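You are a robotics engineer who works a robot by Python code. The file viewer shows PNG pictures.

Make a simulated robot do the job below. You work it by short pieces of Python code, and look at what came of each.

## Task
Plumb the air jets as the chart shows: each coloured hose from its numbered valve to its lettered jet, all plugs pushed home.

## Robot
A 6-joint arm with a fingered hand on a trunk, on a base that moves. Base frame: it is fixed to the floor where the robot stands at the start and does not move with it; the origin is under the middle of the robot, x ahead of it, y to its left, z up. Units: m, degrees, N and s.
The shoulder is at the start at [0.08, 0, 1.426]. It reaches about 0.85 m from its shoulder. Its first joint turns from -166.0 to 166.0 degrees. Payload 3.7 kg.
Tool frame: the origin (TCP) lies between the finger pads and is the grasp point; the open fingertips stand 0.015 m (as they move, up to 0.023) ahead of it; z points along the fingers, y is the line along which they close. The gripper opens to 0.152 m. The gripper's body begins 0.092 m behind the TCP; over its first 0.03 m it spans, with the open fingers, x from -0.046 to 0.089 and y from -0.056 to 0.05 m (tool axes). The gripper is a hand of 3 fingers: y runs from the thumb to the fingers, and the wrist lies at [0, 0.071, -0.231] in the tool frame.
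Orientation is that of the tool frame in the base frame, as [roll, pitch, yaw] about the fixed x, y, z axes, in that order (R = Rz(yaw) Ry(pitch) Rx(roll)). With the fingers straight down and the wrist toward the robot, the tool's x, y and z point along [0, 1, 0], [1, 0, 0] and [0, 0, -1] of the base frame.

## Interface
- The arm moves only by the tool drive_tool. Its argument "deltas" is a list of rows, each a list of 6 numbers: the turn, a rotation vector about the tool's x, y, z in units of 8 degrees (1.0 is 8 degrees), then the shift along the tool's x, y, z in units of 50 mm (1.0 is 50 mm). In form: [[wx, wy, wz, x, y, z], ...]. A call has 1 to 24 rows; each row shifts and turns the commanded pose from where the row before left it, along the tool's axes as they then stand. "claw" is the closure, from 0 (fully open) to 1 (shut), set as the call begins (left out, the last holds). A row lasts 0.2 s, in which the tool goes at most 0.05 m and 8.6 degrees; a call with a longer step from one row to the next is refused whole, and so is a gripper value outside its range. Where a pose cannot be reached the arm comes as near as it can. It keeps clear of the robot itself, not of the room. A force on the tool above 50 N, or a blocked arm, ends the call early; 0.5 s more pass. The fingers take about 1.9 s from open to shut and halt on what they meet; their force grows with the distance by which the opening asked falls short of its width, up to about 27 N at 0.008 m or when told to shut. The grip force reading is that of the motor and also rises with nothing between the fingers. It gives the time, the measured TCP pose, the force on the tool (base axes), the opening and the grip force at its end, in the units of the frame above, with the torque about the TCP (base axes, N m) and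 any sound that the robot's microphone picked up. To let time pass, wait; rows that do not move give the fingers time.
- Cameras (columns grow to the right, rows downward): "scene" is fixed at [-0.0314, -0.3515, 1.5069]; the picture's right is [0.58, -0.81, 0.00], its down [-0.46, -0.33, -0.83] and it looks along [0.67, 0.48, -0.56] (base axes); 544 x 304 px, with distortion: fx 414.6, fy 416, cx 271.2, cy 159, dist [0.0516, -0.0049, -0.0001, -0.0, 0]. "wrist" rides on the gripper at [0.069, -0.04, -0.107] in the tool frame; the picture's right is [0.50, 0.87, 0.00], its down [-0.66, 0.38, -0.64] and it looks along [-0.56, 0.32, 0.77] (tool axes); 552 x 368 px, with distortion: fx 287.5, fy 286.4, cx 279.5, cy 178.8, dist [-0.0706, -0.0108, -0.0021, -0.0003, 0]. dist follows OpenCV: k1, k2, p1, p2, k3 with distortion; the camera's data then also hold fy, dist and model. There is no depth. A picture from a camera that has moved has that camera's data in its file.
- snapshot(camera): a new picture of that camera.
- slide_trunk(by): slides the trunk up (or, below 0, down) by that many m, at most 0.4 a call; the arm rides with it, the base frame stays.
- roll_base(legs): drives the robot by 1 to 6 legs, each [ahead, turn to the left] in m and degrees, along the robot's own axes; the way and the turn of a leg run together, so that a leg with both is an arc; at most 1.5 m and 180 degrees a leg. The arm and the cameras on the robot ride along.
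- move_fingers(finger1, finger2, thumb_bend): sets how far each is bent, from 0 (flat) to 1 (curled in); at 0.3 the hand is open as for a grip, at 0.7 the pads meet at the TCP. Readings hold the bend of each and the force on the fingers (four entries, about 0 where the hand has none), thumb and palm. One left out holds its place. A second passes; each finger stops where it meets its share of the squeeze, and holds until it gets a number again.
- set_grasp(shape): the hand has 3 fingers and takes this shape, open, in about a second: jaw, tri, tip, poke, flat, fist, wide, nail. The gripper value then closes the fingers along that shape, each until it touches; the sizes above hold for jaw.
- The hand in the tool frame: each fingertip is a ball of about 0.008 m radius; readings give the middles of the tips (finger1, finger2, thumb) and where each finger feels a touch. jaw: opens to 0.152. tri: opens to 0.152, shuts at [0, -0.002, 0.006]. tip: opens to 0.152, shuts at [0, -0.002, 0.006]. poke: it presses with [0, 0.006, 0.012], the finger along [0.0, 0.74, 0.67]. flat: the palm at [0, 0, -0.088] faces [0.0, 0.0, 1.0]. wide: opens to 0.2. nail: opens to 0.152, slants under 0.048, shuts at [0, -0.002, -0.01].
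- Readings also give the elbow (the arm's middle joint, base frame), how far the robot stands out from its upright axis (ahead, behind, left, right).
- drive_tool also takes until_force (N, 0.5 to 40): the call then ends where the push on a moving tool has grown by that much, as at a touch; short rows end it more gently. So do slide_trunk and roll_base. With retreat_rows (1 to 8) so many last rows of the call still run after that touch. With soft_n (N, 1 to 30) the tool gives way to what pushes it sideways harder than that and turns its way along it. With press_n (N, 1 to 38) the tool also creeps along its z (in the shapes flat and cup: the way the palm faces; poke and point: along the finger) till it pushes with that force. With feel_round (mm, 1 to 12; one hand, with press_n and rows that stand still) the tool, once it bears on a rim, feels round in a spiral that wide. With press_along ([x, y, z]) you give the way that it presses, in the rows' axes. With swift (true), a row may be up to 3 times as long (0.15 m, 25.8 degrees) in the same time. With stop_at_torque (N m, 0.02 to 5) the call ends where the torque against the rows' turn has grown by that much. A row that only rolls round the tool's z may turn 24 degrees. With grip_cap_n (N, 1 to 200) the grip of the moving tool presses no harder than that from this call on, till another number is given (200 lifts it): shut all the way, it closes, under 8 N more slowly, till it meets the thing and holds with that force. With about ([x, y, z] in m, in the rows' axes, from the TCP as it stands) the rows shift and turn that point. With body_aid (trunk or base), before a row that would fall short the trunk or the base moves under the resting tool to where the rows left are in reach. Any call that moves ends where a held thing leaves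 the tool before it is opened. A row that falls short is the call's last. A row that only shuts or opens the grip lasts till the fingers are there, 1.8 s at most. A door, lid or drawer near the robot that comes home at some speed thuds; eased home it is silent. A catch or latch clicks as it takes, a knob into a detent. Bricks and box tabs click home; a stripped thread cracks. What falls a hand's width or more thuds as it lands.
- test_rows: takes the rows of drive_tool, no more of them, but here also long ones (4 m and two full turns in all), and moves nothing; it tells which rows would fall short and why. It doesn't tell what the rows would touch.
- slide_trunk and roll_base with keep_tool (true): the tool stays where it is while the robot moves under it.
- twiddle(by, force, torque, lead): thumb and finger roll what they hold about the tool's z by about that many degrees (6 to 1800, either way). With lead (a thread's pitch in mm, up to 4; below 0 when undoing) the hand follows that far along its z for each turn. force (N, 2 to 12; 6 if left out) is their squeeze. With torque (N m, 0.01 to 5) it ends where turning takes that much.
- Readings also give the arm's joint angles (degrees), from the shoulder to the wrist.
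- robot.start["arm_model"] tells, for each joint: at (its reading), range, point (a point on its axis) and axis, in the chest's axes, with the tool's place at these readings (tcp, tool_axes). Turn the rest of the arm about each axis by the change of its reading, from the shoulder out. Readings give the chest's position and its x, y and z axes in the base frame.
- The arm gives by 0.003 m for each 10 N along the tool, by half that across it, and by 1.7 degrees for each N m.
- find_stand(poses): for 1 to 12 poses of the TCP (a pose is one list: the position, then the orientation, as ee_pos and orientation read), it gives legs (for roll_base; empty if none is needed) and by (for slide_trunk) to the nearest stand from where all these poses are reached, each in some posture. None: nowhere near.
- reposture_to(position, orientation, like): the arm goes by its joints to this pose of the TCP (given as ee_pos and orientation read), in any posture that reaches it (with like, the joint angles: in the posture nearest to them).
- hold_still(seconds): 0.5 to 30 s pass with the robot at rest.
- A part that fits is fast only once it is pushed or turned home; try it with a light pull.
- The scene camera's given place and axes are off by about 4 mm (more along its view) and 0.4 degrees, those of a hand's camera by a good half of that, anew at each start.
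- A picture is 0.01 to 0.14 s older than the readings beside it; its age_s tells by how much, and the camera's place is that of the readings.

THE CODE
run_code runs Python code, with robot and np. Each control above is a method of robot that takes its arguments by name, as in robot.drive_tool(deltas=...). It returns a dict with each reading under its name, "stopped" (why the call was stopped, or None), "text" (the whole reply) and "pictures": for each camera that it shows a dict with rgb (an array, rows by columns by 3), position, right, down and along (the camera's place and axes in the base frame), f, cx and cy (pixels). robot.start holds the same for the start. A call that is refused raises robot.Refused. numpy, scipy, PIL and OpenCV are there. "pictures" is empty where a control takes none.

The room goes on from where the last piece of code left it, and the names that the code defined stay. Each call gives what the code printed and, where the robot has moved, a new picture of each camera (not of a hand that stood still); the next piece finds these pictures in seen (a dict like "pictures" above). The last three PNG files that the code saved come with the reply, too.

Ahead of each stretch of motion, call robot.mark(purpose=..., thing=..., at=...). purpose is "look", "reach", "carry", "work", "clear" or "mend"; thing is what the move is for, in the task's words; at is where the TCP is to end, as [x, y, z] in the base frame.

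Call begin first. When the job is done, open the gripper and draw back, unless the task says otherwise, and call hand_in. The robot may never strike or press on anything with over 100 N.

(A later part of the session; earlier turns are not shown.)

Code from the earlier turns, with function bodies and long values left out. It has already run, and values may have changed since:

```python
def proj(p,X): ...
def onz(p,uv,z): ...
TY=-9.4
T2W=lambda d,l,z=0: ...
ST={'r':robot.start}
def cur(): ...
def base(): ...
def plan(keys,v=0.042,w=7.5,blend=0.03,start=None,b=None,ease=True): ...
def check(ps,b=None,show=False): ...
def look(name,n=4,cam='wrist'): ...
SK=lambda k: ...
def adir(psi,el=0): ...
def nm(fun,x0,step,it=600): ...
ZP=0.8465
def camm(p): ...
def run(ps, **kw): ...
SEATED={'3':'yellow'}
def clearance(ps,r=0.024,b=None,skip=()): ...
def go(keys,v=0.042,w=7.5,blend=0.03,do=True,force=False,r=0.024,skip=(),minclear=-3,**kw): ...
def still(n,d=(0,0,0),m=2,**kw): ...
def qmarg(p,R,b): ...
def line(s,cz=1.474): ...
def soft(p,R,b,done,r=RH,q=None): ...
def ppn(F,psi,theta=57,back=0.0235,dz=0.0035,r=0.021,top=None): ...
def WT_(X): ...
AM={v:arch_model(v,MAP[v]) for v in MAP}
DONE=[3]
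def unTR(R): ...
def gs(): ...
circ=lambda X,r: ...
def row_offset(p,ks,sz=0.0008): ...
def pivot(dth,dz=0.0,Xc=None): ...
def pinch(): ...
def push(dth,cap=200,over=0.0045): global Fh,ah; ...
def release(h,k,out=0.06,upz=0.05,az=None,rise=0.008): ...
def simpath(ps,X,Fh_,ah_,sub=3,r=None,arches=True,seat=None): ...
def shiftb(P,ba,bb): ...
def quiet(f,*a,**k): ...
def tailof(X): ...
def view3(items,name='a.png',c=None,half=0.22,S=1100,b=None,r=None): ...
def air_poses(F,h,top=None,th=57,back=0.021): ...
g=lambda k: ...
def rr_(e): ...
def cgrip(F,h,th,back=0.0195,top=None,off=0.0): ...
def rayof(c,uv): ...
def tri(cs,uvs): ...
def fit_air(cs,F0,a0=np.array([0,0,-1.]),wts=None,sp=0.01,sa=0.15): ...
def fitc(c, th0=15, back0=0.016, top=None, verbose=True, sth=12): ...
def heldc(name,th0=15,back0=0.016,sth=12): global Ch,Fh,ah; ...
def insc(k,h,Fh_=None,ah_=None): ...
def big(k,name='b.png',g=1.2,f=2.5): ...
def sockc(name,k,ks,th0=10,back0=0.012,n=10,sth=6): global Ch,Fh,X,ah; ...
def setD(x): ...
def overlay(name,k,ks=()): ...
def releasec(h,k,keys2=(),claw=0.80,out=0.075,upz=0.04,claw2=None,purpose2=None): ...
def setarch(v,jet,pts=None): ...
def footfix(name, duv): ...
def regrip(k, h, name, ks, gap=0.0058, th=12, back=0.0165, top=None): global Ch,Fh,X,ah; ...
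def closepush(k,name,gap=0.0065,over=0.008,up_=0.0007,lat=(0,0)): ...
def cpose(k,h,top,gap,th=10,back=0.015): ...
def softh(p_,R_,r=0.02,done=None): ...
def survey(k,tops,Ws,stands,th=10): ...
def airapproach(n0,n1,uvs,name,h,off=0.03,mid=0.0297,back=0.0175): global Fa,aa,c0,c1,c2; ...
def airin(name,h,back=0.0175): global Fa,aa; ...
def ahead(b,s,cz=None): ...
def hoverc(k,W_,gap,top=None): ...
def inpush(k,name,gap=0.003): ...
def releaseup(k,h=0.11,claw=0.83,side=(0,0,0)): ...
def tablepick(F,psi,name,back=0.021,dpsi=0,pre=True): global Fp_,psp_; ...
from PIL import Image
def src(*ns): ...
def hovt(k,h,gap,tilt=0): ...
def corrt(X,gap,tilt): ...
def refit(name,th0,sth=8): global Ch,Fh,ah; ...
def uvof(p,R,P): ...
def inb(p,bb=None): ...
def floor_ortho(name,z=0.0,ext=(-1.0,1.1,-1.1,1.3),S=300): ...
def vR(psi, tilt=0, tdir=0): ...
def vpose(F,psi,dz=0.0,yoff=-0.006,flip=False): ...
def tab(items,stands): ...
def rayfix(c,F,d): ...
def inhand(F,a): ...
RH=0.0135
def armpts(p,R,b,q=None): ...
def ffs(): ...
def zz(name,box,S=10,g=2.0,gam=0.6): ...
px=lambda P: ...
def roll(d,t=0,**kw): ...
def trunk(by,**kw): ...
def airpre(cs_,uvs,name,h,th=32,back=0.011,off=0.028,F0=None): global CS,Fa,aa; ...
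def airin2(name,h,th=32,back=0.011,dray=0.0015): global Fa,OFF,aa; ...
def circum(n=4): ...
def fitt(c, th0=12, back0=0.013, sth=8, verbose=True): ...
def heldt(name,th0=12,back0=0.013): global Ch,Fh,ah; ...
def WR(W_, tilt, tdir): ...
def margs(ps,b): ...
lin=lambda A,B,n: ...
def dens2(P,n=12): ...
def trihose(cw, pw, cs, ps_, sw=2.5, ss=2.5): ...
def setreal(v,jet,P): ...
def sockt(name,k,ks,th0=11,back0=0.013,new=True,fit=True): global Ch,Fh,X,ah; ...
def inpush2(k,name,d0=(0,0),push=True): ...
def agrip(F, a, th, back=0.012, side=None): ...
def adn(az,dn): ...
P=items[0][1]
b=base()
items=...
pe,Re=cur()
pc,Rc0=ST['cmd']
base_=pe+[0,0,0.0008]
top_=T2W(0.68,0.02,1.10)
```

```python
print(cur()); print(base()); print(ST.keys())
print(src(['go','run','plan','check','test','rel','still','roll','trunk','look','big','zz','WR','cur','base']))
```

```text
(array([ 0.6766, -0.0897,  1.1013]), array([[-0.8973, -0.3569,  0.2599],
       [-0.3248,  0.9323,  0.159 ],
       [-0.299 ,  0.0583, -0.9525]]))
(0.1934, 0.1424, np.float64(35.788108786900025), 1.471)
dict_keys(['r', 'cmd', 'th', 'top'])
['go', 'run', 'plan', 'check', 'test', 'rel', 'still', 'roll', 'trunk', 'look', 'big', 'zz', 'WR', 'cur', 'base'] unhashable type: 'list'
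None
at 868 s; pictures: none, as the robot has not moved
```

```python
look('w0'); look('s0',cam='scene'); big('w0','a.png'); big('s0','b.png',g=1.1); gs(); print(WT_(cur()[0]))
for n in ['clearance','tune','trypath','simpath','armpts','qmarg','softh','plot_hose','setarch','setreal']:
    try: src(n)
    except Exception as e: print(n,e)
```

```text
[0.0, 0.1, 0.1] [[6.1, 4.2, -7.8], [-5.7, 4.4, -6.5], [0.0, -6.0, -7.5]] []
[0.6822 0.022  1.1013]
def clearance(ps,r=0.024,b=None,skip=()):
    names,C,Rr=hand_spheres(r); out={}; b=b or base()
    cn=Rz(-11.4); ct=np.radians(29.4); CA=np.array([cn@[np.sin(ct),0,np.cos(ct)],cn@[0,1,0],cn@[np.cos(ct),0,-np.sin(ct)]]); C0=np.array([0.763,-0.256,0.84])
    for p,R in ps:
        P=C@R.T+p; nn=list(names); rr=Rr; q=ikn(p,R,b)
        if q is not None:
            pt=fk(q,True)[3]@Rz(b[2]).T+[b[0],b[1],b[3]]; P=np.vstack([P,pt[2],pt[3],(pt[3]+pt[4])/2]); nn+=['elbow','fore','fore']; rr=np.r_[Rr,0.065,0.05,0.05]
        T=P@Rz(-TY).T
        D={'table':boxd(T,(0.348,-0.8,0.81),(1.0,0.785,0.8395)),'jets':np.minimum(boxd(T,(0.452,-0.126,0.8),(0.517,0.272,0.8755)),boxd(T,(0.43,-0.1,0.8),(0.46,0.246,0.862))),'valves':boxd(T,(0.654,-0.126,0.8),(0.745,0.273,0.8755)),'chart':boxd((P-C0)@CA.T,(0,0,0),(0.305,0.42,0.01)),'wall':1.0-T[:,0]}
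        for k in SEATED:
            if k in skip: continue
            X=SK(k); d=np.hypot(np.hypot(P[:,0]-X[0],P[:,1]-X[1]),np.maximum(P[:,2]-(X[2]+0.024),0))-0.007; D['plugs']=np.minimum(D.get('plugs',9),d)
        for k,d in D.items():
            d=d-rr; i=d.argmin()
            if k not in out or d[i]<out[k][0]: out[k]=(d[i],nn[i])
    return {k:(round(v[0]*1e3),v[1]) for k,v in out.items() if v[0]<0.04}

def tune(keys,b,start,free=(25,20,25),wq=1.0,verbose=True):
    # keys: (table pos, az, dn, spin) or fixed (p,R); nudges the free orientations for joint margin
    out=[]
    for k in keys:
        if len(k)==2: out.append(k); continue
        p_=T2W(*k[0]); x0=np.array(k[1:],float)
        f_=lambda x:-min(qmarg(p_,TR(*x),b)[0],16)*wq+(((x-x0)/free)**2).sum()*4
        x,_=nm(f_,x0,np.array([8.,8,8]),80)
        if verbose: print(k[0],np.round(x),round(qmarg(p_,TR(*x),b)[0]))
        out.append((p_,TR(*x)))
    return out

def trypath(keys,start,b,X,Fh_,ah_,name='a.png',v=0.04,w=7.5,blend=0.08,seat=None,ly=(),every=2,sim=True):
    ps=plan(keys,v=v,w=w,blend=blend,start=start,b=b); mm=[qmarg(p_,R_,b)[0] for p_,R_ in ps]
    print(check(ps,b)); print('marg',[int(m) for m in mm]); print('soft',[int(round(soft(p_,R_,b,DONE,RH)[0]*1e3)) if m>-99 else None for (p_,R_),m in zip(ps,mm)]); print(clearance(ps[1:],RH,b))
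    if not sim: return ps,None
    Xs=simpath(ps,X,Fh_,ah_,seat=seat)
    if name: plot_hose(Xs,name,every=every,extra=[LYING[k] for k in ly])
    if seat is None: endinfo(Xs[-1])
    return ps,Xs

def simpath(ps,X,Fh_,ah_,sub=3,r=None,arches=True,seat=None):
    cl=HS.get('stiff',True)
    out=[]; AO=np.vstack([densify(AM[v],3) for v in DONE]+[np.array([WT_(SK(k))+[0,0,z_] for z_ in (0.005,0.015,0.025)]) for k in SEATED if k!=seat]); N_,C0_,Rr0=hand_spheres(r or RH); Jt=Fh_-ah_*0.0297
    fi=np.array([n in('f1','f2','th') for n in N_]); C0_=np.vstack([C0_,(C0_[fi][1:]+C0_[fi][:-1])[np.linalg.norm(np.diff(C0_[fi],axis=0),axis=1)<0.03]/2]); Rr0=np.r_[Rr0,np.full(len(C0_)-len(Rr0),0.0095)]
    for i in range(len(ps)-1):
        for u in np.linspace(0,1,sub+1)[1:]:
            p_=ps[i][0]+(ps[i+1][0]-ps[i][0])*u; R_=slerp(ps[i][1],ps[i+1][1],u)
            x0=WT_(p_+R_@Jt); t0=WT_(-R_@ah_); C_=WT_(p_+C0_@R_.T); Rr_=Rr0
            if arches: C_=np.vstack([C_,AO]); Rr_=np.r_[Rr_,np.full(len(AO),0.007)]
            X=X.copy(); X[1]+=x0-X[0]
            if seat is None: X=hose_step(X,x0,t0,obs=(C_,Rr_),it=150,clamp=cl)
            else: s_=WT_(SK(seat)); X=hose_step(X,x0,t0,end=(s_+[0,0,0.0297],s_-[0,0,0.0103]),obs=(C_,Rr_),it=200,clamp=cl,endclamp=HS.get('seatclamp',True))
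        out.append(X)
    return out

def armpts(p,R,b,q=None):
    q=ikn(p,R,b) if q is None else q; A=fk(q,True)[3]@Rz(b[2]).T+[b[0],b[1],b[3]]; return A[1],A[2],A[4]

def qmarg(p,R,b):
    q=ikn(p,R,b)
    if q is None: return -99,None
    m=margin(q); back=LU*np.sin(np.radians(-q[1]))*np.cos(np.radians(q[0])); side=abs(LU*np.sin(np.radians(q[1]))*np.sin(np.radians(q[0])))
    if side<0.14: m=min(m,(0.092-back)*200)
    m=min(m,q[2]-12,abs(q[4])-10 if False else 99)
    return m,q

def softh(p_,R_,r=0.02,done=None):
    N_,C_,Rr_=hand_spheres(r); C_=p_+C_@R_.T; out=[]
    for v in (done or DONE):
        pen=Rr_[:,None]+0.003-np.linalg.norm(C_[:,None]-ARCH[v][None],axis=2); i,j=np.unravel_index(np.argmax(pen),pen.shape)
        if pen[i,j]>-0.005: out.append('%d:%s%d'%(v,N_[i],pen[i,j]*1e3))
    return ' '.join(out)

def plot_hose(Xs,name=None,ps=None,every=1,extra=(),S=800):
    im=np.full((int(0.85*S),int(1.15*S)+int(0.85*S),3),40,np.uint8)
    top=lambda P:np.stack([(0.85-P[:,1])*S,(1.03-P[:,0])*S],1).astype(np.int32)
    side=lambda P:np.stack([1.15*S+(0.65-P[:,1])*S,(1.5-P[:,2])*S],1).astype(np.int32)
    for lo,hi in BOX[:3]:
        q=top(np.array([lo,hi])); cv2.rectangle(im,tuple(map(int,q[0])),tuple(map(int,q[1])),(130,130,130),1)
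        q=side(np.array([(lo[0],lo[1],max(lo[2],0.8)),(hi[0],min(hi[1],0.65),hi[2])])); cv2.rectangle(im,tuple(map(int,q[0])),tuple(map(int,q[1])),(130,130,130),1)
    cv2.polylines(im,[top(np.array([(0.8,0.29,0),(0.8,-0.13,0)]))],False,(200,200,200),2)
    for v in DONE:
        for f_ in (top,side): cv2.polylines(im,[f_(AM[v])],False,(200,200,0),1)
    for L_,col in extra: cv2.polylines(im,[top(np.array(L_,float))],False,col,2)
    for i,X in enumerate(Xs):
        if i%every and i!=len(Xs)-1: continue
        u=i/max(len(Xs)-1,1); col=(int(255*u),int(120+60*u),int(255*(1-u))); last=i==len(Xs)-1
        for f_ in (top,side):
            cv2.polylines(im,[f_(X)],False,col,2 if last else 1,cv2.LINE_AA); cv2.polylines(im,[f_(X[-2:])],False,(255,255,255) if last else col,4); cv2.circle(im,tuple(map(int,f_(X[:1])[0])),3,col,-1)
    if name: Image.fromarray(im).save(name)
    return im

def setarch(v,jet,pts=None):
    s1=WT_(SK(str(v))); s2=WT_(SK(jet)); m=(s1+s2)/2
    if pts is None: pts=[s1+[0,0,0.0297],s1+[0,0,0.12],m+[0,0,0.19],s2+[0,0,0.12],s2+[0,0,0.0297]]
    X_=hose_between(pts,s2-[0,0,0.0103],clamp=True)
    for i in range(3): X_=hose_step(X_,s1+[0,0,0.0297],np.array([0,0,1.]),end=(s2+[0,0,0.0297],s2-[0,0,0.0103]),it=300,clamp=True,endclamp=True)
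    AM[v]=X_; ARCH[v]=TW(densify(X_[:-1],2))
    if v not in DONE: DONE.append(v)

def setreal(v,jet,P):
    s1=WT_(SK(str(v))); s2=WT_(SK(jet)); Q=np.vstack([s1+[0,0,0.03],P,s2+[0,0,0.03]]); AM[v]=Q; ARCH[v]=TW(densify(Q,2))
at 870 s; pictures: a.png, b.png
```

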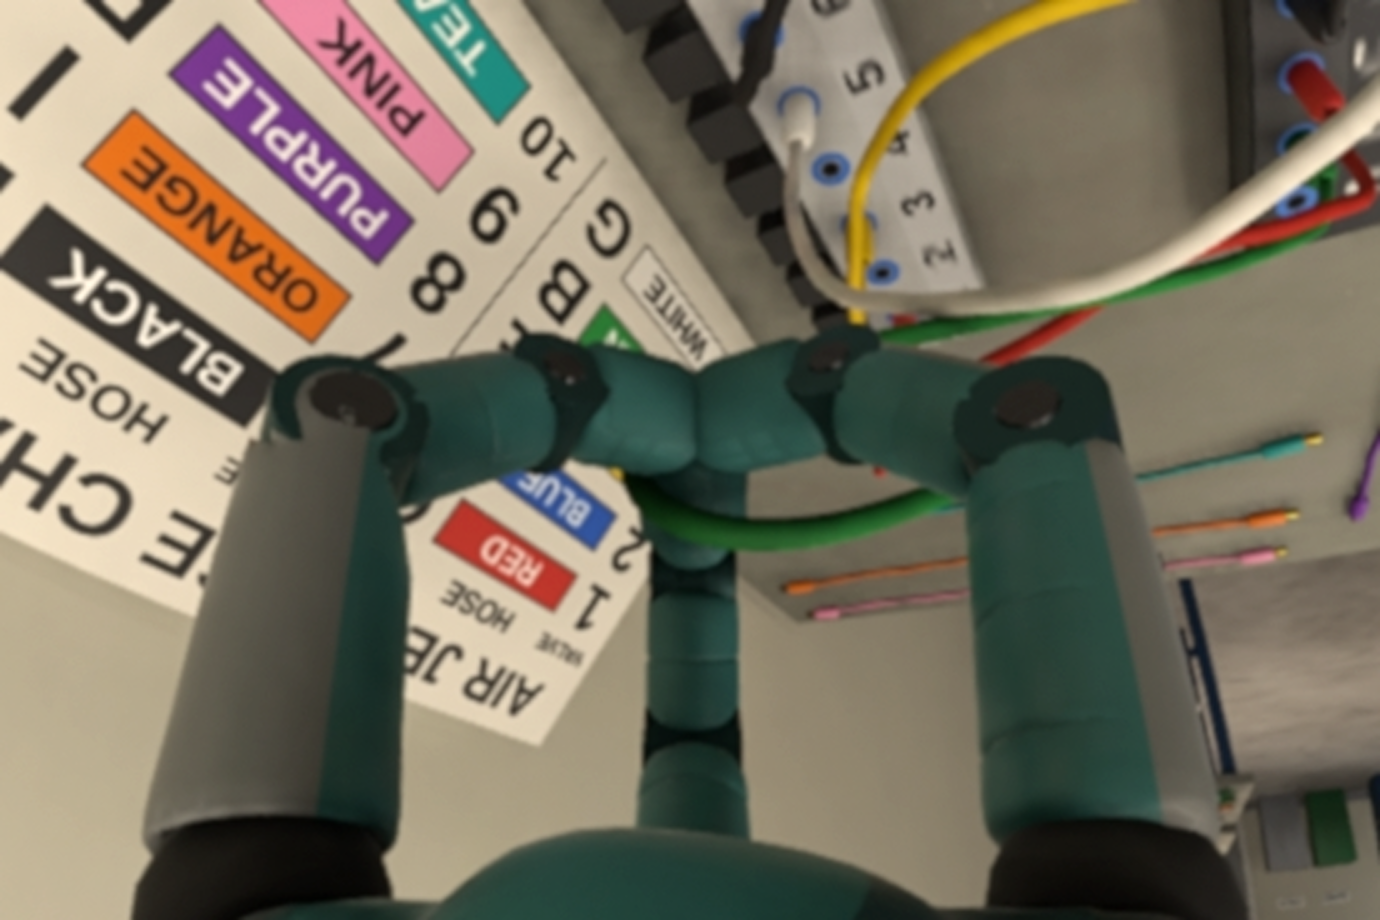

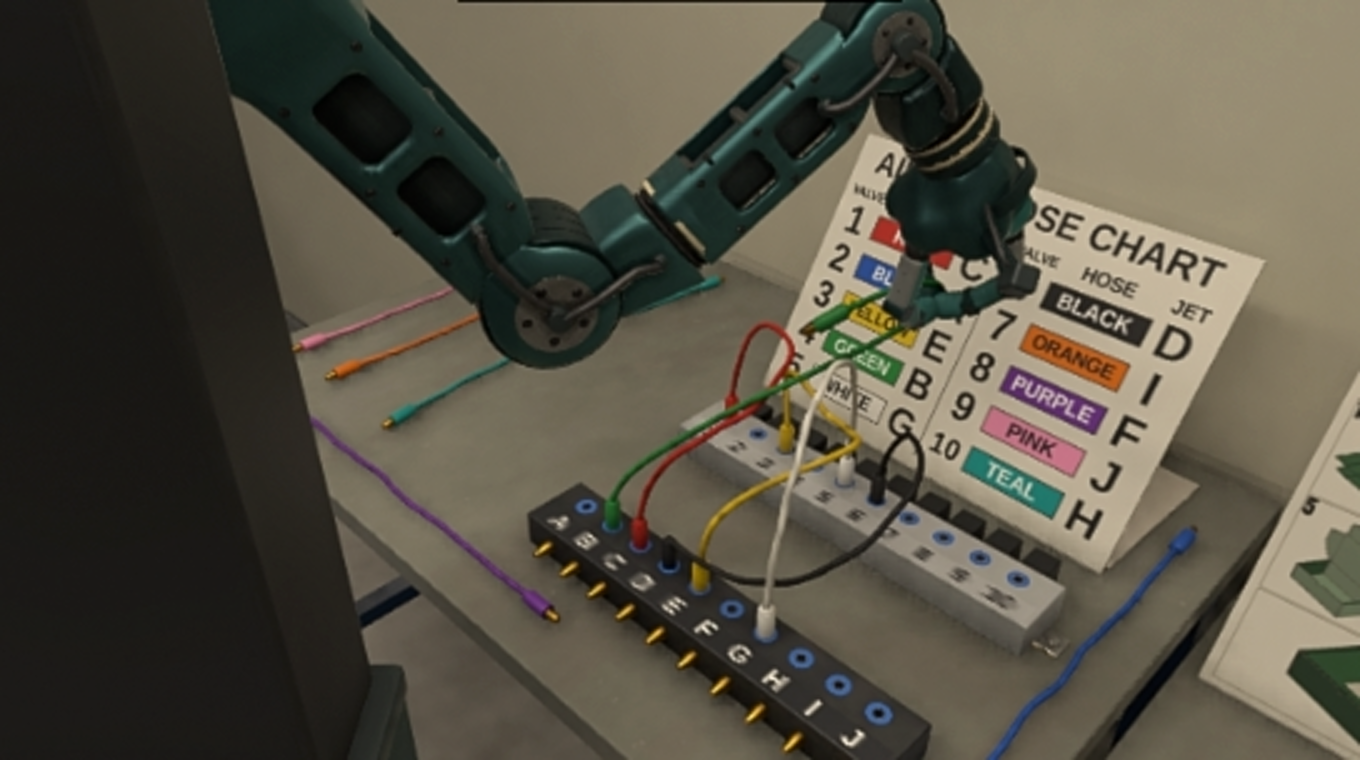

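```python
setarch(5,'G'); print(np.round(AM[5],3).tolist())
b0=base(); b1=ahead(b0,-0.33); print(np.round(WT_(np.array([b1[0],b1[1],0])),3), line(-0.38))
B_=WT_(SK('B'))+[0,0,0.03]
k1=[(T2W(0.64,0.13,1.15),WR(105,20,210)),(T2W(0.63,0.35,1.14),WR(60,25,200))]
ps=plan(k1,blend=0.08,start=ST['cmd']); print(check(ps)); print([int(qmarg(p,R,b0)[0]) for p,R in ps]); print([round(np.linalg.norm(WT_(p)-B_),3) for p,R in ps])
print([round(soft(p,R,b0,DONE,RH)[0]*1e3) for p,R in ps])
P2=shiftb(k1[-1],b0,b1)
F0=T2W(0.296,0.204-0.02,0.545); pk=cgrip(F0,150,28,0.012); pre=(pk[0]+adir(150+TY)*0.065+[0,0,0.25],pk[1]); print(np.round(WT_(pre[0]),3),unTR(pre[1]),qmarg(*pre,b1))
k2=[(T2W(0.29,0.17,1.04),WR(15,32,190)),(T2W(0.25,0.2,0.9),WR(-20,36,170)),pre]
ps2=plan(k2,blend=0.08,start=P2,b=b1); print(check(ps2,b1)); print([int(qmarg(p,R,b1)[0]) for p,R in ps2]); print([round(np.linalg.norm(WT_(p)-B_),3) for p,R in ps2]); print(clearance(ps2[1:],0.026,b1), clearance(ps2[-1:],0.08,b1))
```

```text
[[0.697, 0.093, 0.905], [0.697, 0.093, 0.937], [0.694, 0.092, 0.968], [0.686, 0.089, 0.998], [0.672, 0.083, 1.026], [0.652, 0.076, 1.048], [0.626, 0.066, 1.063], [0.597, 0.056, 1.069], [0.567, 0.045, 1.064], [0.541, 0.035, 1.049], [0.521, 0.028, 1.027], [0.506, 0.022, 0.999], [0.499, 0.019, 0.969], [0.496, 0.018, 0.938], [0.496, 0.019, 0.906], [0.497, 0.019, 0.866]]
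[-0.065 -0.062  0.   ] (np.float64(-0.07740082405425275), np.float64(-0.058478935203932485), np.float64(36.414942321362176), 1.474)
rows 11 margin -29 maxstep 11 minJ6 89 end [  22.   28.  115.  -43. -144.  -67.]
[25, 21, 14, 8, 2, -3, -8, -13, -18, -23, -27, -28]
[np.float64(0.324), np.float64(0.316), np.float64(0.304), np.float64(0.295), np.float64(0.287), np.float64(0.282), np.float64(0.279), np.float64(0.279), np.float64(0.283), np.float64(0.291), np.float64(0.302), np.float64(0.307)]
[-55, -47, -54, -77, -87, -76, -75, -76, -76, -88, -100, -100]
[0.242 0.215 0.804] [ -30.   62. -180.] (np.float64(26.669436439169658), array([ -3.9627,   6.9405,  69.3679,  12.0018, -78.8533,  76.5585]))
rows 14 margin -33 maxstep 16 minJ6 79 end [ -4.   7.  69.  12. -79.  77.]
[-28, -30, -32, -32, -31, -28, -24, -16, -8, 1, 11, 13, 18, 24, 26]
[np.float64(0.269), np.float64(0.264), np.float64(0.255), np.float64(0.249), np.float64(0.246), np.float64(0.243), np.float64(0.241), np.float64(0.239), np.float64(0.237), np.float64(0.236), np.float64(0.239), np.float64(0.244), np.float64(0.254), np.float64(0.268), np.float64(0.275)]
{} {'table': (20, 'f1')}
at 870 s; pictures: none, as the robot has not moved
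```

```python
print(unTR(ST['cmd'][1]), qmarg(*ST['cmd'],b0))
def bestW(p,W_,b,t0=25,d0=200):
    f=lambda x:-min(qmarg(p,WR(W_,x[0],x[1]),b)[0],14)+((x[0]-t0)/20)**2*2+((x[1]-d0)/50)**2*2
    x,_=min((nm(f,np.array(x0,float),np.array([8.,20]),80) for x0 in ((t0,d0),(50,d0),(50,d0+40),(50,d0-40))),key=lambda t:t[1]); m,q=qmarg(p,WR(W_,*x),b)
    return np.round(x),round(m),None if q is None else np.round(q)
for p_,b_ in (((0.64,0.13,1.15),b0),((0.63,0.35,1.14),b0),((0.29,0.17,1.04),b1),((0.25,0.2,0.9),b1)):
    for W_ in (120,90,60,20,-20): print(p_,W_,bestW(T2W(*p_),W_,b_))
```

```text
[ 40.  72. 100.] (np.float64(25.568007665248288), array([  73.1177,   27.5624,  101.6646,   -6.6962,  -89.432 , -143.8605]))
(0.64, 0.13, 1.15) 120 (array([ 25., 200.]), 16, array([  59.,   16.,  131.,  -17.,  -99., -135.]))
(0.64, 0.13, 1.15) 90 (array([ 36., 176.]), 14, array([  49.,   11.,  133.,  -40., -101., -104.]))
(0.64, 0.13, 1.15) 60 (array([ 55., 165.]), 14, array([  43.,    3.,  133.,  -50., -101.,  -64.]))
(0.64, 0.13, 1.15) 20 (array([ 74., 191.]), 14, array([  75.,   -1.,  133.,   17., -101.,  -38.]))
(0.64, 0.13, 1.15) -20 (array([ 76., 180.]), 14, array([  75.,   -3.,  133.,   29., -101.,   -5.]))
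(0.63, 0.35, 1.14) 120 (array([ 33., 196.]), 14, array([  15.,   11.,  130.,  -49., -101., -105.]))
(0.63, 0.35, 1.14) 90 (array([ 54., 197.]), 14, array([  14.,    2.,  133.,  -47., -101.,  -64.]))
(0.63, 0.35, 1.14) 60 (array([ 67., 193.]), 14, array([  13.,   -2.,  133.,  -40., -101.,  -29.]))
(0.63, 0.35, 1.14) 20 (array([ 74., 211.]), 14, array([  44.,   -3.,  133.,   24., -101.,  -13.]))
(0.63, 0.35, 1.14) -20 (array([ 69., 202.]), 14, array([  44.,   -3.,  133.,   38., -101.,   22.]))
(0.29, 0.17, 1.04) 120 (array([ 29., 219.]), 13, array([   2.,   -5.,  129.,  -42., -102.,  -84.]))
(0.29, 0.17, 1.04) 90 (array([ 42., 229.]), 9, array([  13.,   -8.,  132.,  -22., -106.,  -58.]))
(0.29, 0.17, 1.04) 60 (array([ 50., 225.]), 7, array([  19.,  -10.,  133.,   -6., -108.,  -32.]))
(0.29, 0.17, 1.04) 20 (array([ 52., 209.]), 5, array([  17.,  -11.,  133.,    6., -110.,    9.]))
(0.29, 0.17, 1.04) -20 (array([ 45., 192.]), 8, array([  14.,   -9.,  133.,   17., -107.,   50.]))
(0.25, 0.2, 0.9) 120 (array([ 24., 197.]), 14, array([-15.,  -4.,  96., -50., -98., -55.]))
(0.25, 0.2, 0.9) 90 (array([ 26., 228.]), 13, array([  -1.,   -5.,  103.,  -26., -102.,  -42.]))
(0.25, 0.2, 0.9) 60 (array([ 33., 215.]), 11, array([  -1.,   -6.,  104.,  -15., -104.,  -12.]))
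(0.25, 0.2, 0.9) 20 (array([ 39., 186.]), 12, array([  -7.,   -5.,  102.,   -6., -103.,   34.]))
(0.25, 0.2, 0.9) -20 (array([ 24., 199.]), 14, array([  13.,   -4.,  102.,   26., -101.,   52.]))
at 870 s; pictures: none, as the robot has not moved
```

```python
k1=[(T2W(0.64,0.13,1.15),WR(120,25,200)),(T2W(0.63,0.35,1.14),WR(118,34,196))]
P2=shiftb(k1[-1],b0,b1)
k2=[(T2W(0.29,0.17,1.02),WR(75,44,226)),(T2W(0.25,0.2,0.9),WR(15,38,190)),pre]
ps2=plan(k2,blend=0.08,start=P2,b=b1); print(check(ps2,b1)); print([int(qmarg(p,R,b1)[0]) for p,R in ps2]); print(clearance(ps2[1:],0.026,b1))
robot.mark(purpose='mend',thing='green hose',at=[float(x) for x in pre[0]])
go(k1,blend=0.08,r=RH)
roll(-0.33); print(base())
look('w0'); look('s0',cam='scene'); big('w0','a.png'); big('s0','b.png',g=1.1)
```

```text
rows 22 margin 3 maxstep 11 minJ6 79 end [ -4.   7.  69.  12. -79.  77.]
[13, 11, 7, 5, 3, 2, 3, 6, 8, 7, 6, 6, 7, 8, 9, 10, 12, 14, 17, 19, 22, 25, 26]
{}
rows 10 margin 12 maxstep 10 minJ6 89 end [  15.   11.  130.  -49. -102. -103.] | every row is in reach | {}
t 871.9 pos [0.6829, 0.2451, 1.1385] ori [-171.9, 33.1, -158.9] F [-0.6, 0.6, 0.0] ff [0.1, 0.1, 0.1, 0.0] chz 1.4729 stop  []
t 874.2 pos [0.4191, 0.0531, 1.1384] ori [-172.0, 32.9, -158.9] F [1.0, -0.2, -0.2] ff [0.1, 0.0, 0.0, 0.0] chz 1.4723 stop  []
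(-0.0708, -0.0485, np.float64(35.788108786900025), 1.4723)
at 874 s; pictures: scene, wrist, a.png, b.png
```

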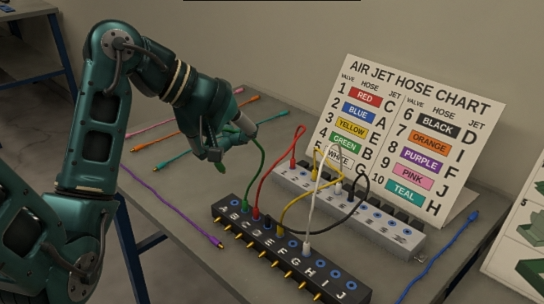

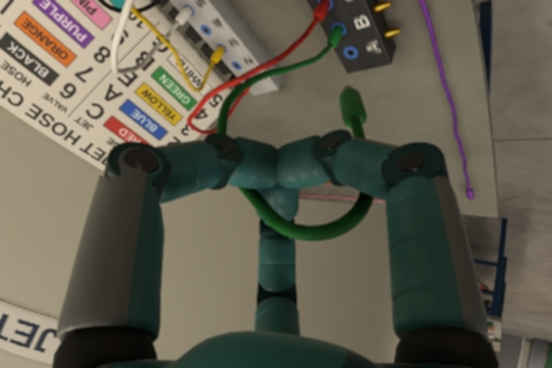

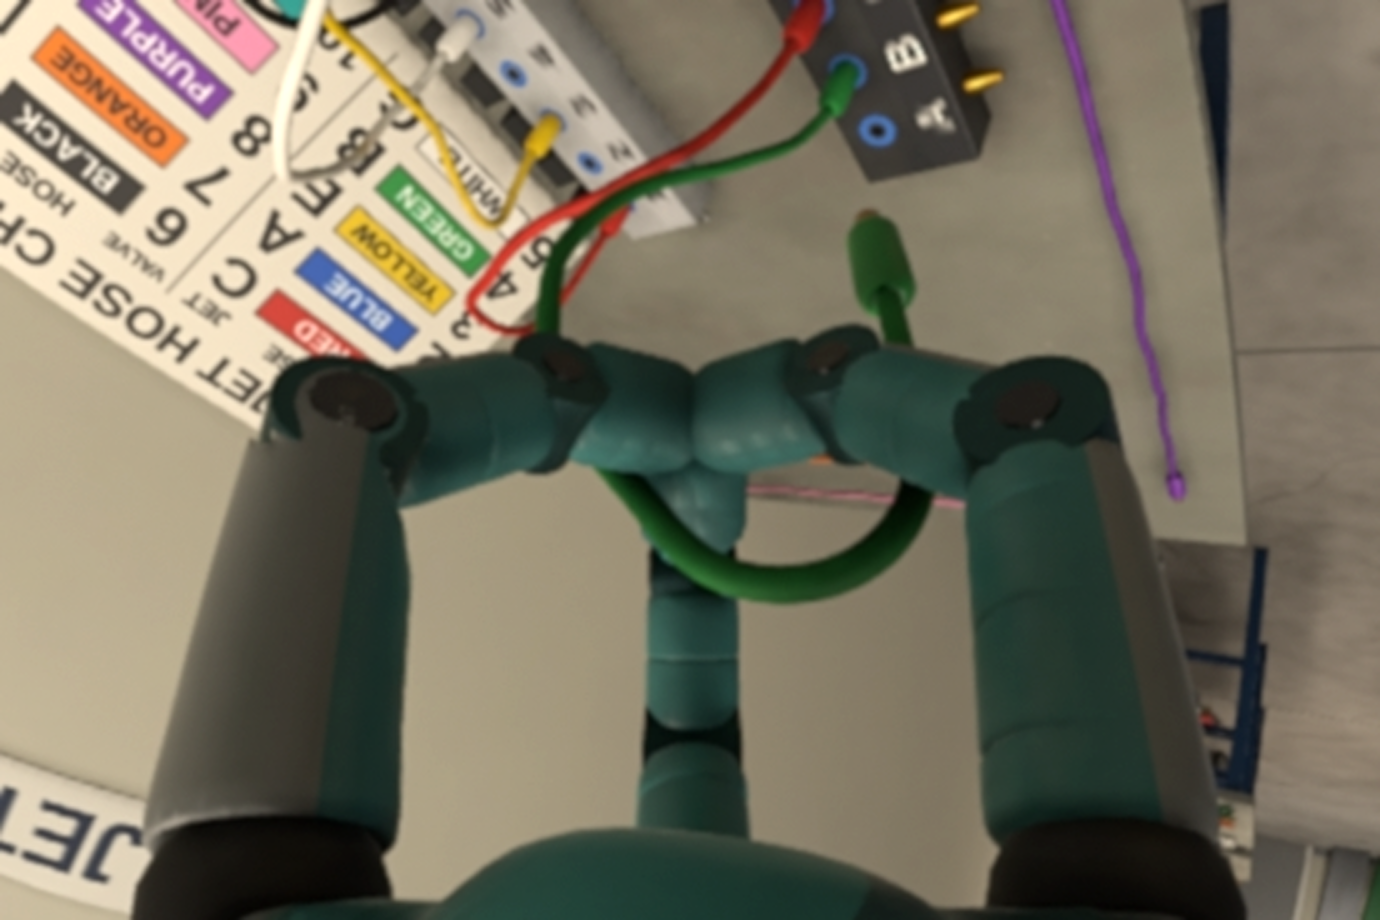

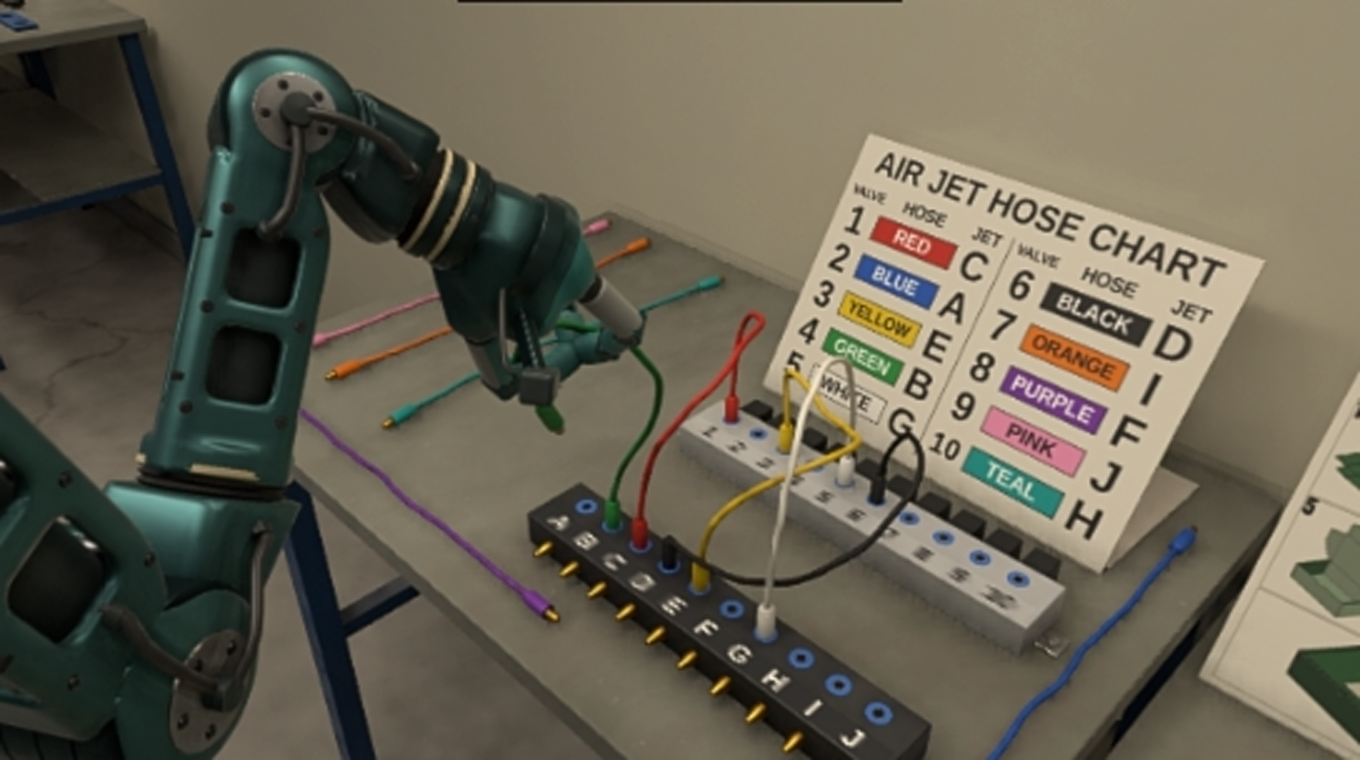

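```python
k2=[(T2W(0.29,0.17,1.03),WR(120,30,217)),(T2W(0.255,0.20,0.84),WR(110,24,205))]
ps2=plan(k2,blend=0.08,start=ST['cmd']); print([int(qmarg(p,R,base())[0]) for p,R in ps2]); print([round(float(np.linalg.norm(WT_(p)-B_)),3) for p,R in ps2])
go(k2,blend=0.08,r=0.04)
look('w0'); look('s0',cam='scene'); big('w0','a.png'); big('s0','b.png',g=1.1)
```

```text
[13, 13, 13, 14, 12, 9, 8, 9, 11, 14, 15]
[0.264, 0.255, 0.244, 0.238, 0.234, 0.23, 0.228, 0.227, 0.233, 0.245, 0.25]
rows 10 margin 14 maxstep 11 minJ6 90 end [-11.  -2.  83. -43. -90. -41.] | every row is in reach | {}
t 877.1 pos [0.2837, 0.1551, 0.8416] ori [177.7, 24.1, -169.8] F [0.2, 0.2, -0.7] ff [0.1, 0.0, 0.0, 0.1] chz 1.472 stop  []
at 877 s; pictures: scene, wrist, a.png, b.png
```

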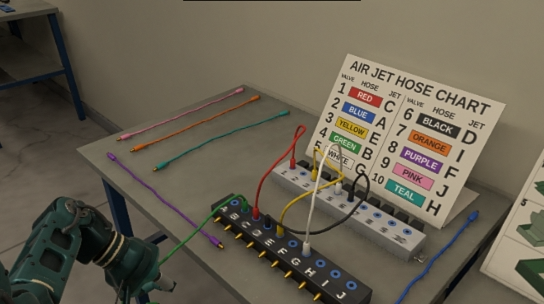

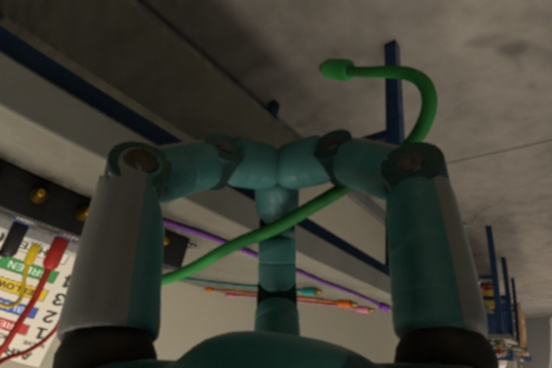

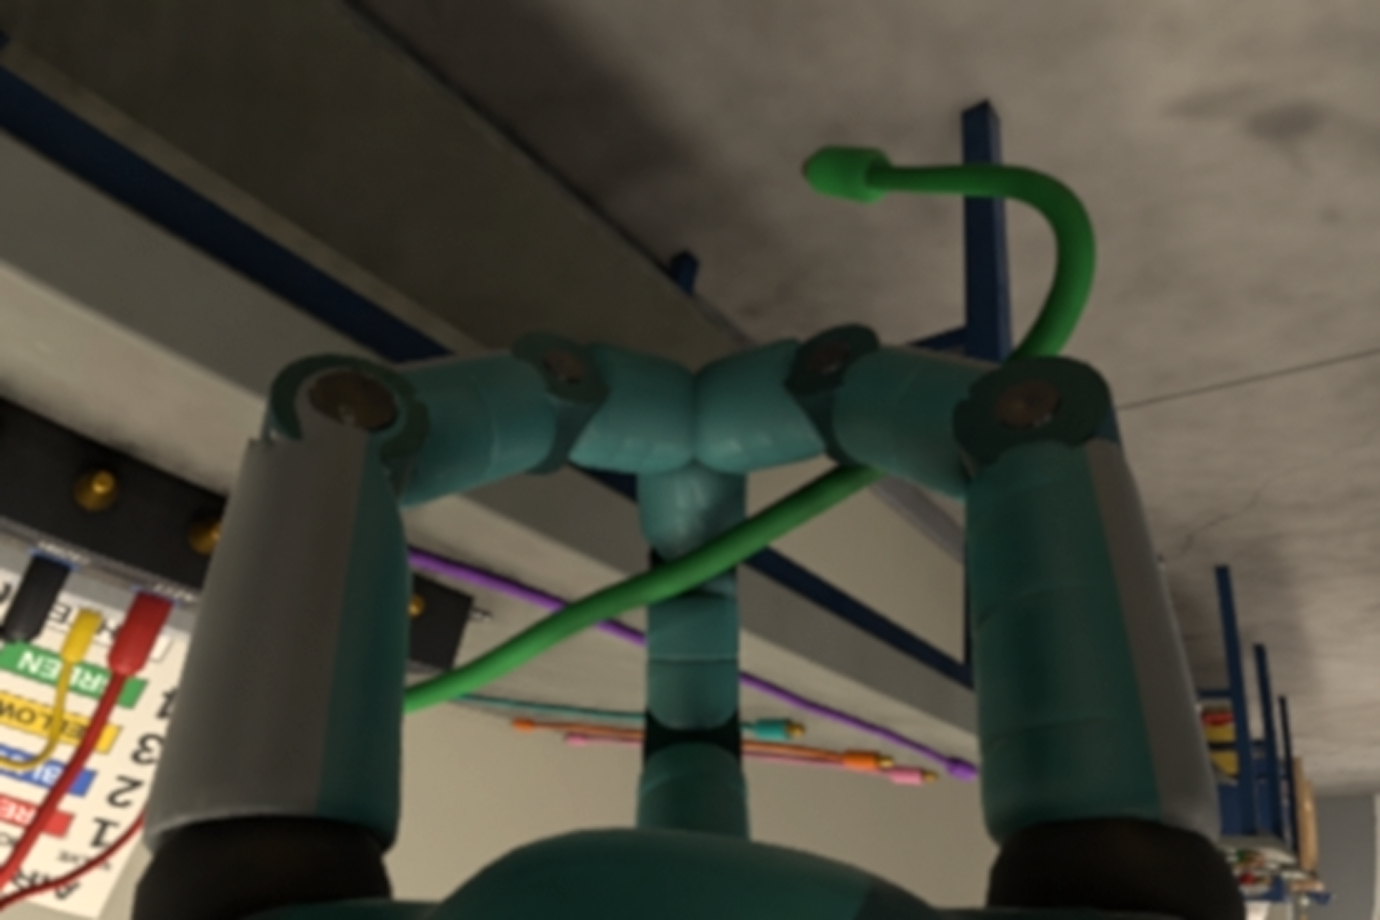

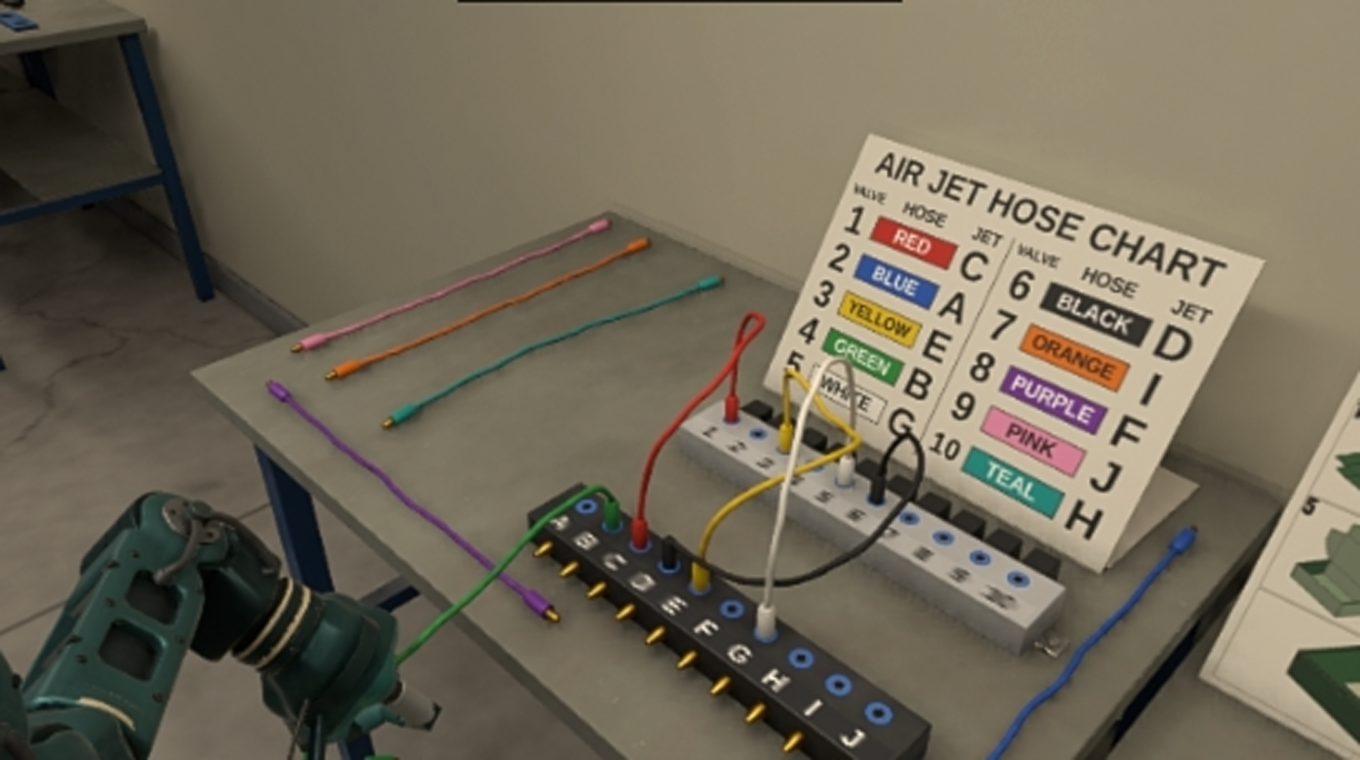

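```python
still(6,claw=0.55)
robot.hold_still(seconds=2)
look('w0'); look('s0',cam='scene'); big('w0','a.png'); gs()
```

```text
t 881.5 pos [0.2821, 0.1536, 0.8416] ori [177.7, 24.0, -169.7] F [0.3, -1.0, -0.7] ff [0.0, 0.0, 0.0, 0.0] chz 1.472 stop  ['mean force: [-0.02, 0.06, -0.02]']
[0.0, 0.0, 0.0] [[36.4, 21.0, 3.5], [-37.0, 19.8, 4.0], [0.4, -42.9, 3.8]] []
at 884 s; pictures: scene, wrist, a.png
```

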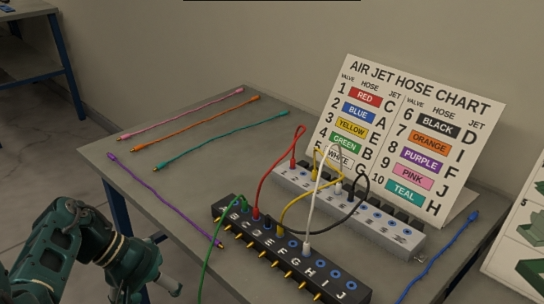

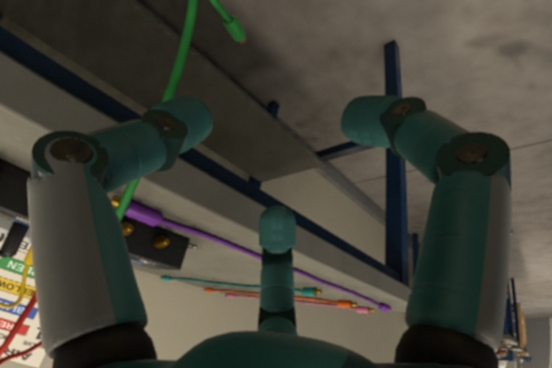

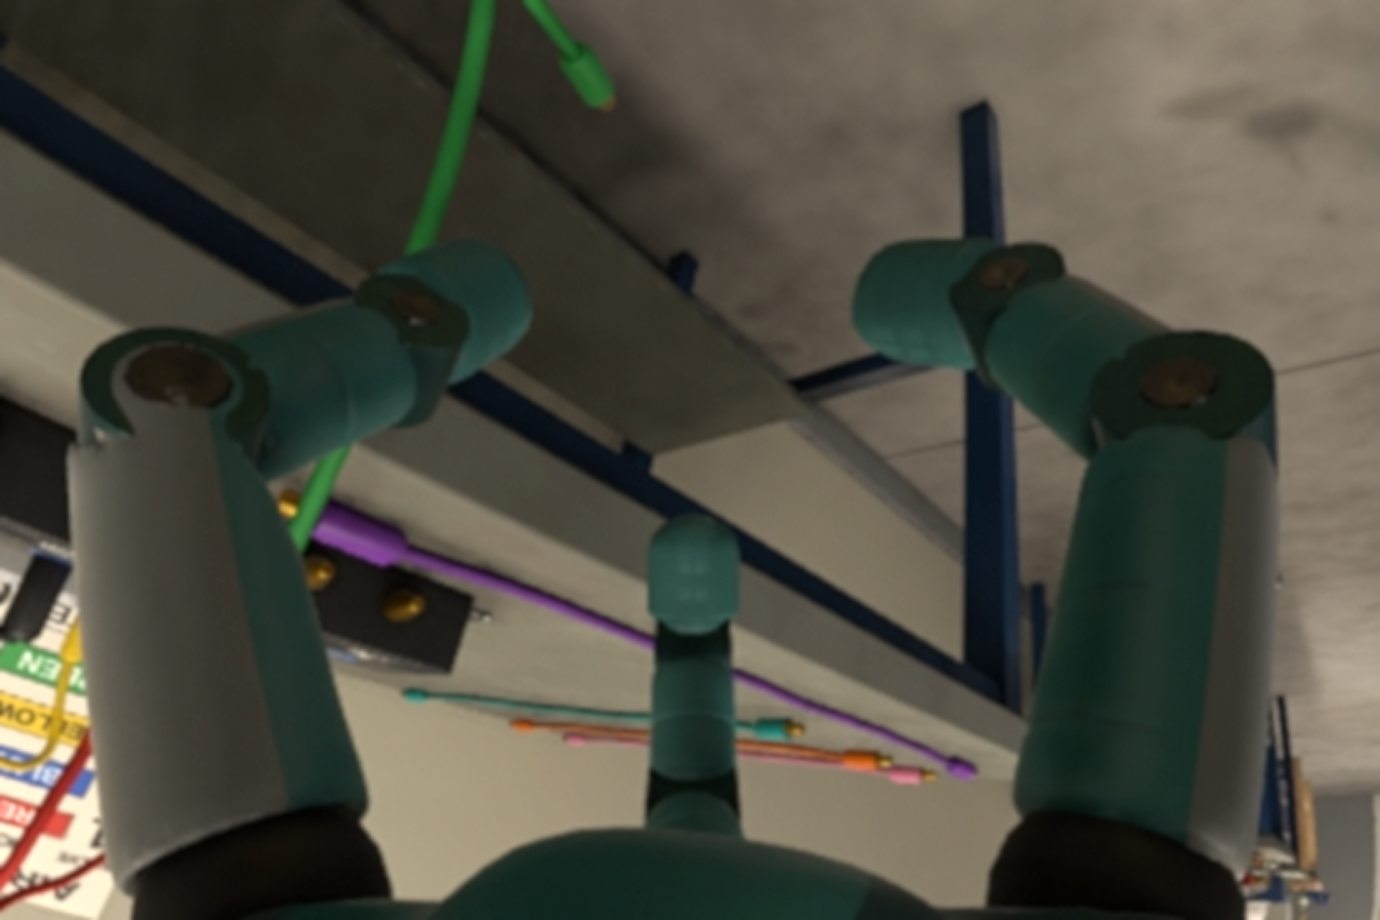

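```python
c0=camm(look('g0',8)); big('g0','a.png')
M=onz(c0,np.array([572,50])/2.5-0.3,0.575); print(np.round(WT_(M),3))
F0=M-[0,0,0.03]; pk=cgrip(F0,150,28,0.012); pre=(pk[0]+adir(150+TY)*0.065+[0,0,0.25],pk[1]); print(np.round(WT_(pre[0]),3),qmarg(*pre,base()))
k=[(T2W(0.225,0.225,0.85),WR(50,24,195)),pre]
ps=go(k,blend=0.05,r=0.04,do=False,w=8.2); print([int(qmarg(p,R,base())[0]) for p,R in ps])
```

```text
[0.406 0.203 0.575]
[0.352 0.235 0.804] (np.float64(23.100206785396438), array([  5.7757,  28.4244,  35.1002,  12.0828, -68.2536,  64.4555]))
rows 19 margin 8 maxstep 11 minJ6 68 end [  6.  28.  35.  12. -68.  64.] | every row is in reach | {'table': (-23, 'f1'), 'jets': (33, 'f1')}
[16, 15, 15, 16, 16, 14, 12, 9, 7, 12, 16, 20, 24, 26, 29, 31, 35, 39, 30, 23]
at 884 s; pictures: scene, wrist, a.png
```

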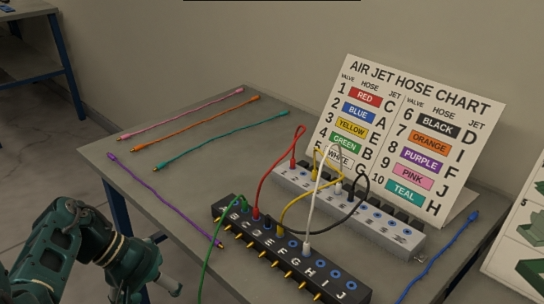

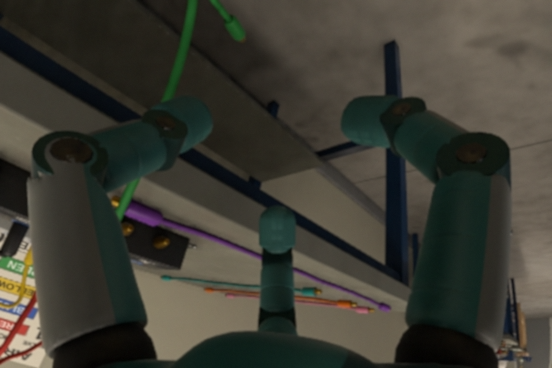

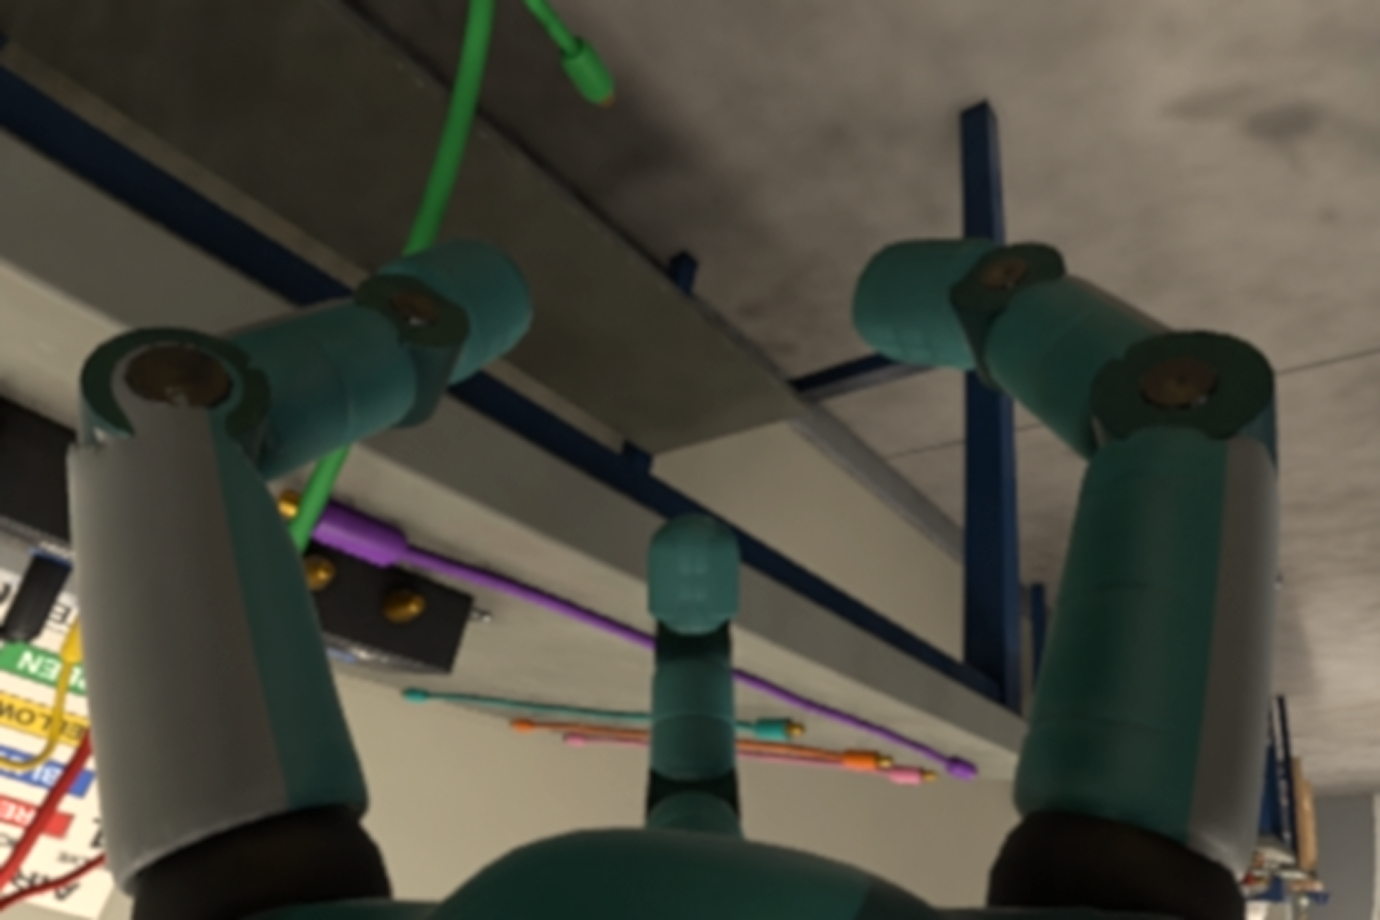

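```python
print(np.round(WT_(c0['position']),3))
for z in (0.72,0.68,0.64,0.60,0.56):
    M=onz(c0,np.array([570,48])/2.5-0.3,z); d=M-c0['position']; u=np.cross(d,[0,0,1]); u/=np.linalg.norm(u)
    print(z,np.round(WT_(M),3),'width px',np.round(np.linalg.norm(proj(c0,M+u*0.007)-proj(c0,M-u*0.007)),1),'down ->',np.round(proj(c0,M-[0,0,0.031])*2.5))
Image.fromarray(zz('g0',(170,0,290,70),10,1.6,0.7)).save('a.png'); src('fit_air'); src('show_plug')
```

```text
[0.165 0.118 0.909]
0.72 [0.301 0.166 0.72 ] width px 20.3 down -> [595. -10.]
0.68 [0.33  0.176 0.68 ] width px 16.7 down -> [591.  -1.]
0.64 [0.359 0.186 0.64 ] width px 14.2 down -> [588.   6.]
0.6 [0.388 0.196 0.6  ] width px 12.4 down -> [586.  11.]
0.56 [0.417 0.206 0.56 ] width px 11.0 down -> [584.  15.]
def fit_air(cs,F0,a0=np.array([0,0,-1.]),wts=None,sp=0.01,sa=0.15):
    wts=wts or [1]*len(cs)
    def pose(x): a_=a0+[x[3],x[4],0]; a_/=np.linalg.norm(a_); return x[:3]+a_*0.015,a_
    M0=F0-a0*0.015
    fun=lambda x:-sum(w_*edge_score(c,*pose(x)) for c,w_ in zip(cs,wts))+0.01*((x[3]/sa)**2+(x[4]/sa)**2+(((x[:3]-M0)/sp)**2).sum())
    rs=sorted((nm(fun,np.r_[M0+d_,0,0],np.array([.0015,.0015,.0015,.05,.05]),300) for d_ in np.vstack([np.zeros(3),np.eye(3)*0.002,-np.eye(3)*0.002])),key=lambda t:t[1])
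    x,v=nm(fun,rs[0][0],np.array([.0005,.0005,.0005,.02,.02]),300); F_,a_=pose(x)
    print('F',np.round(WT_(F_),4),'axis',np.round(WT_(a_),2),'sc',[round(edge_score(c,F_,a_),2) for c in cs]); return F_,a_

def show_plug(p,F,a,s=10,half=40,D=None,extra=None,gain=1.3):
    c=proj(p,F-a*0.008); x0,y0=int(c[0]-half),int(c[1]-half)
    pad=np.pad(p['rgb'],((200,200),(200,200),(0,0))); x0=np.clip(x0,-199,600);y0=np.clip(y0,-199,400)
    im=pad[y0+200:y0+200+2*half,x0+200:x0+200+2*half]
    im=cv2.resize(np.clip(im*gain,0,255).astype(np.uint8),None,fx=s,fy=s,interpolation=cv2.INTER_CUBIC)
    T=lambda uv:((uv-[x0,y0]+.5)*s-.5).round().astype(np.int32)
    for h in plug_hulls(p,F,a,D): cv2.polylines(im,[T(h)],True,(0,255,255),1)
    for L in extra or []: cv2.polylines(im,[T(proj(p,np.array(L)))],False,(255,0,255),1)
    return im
at 884 s; pictures: a.png
```

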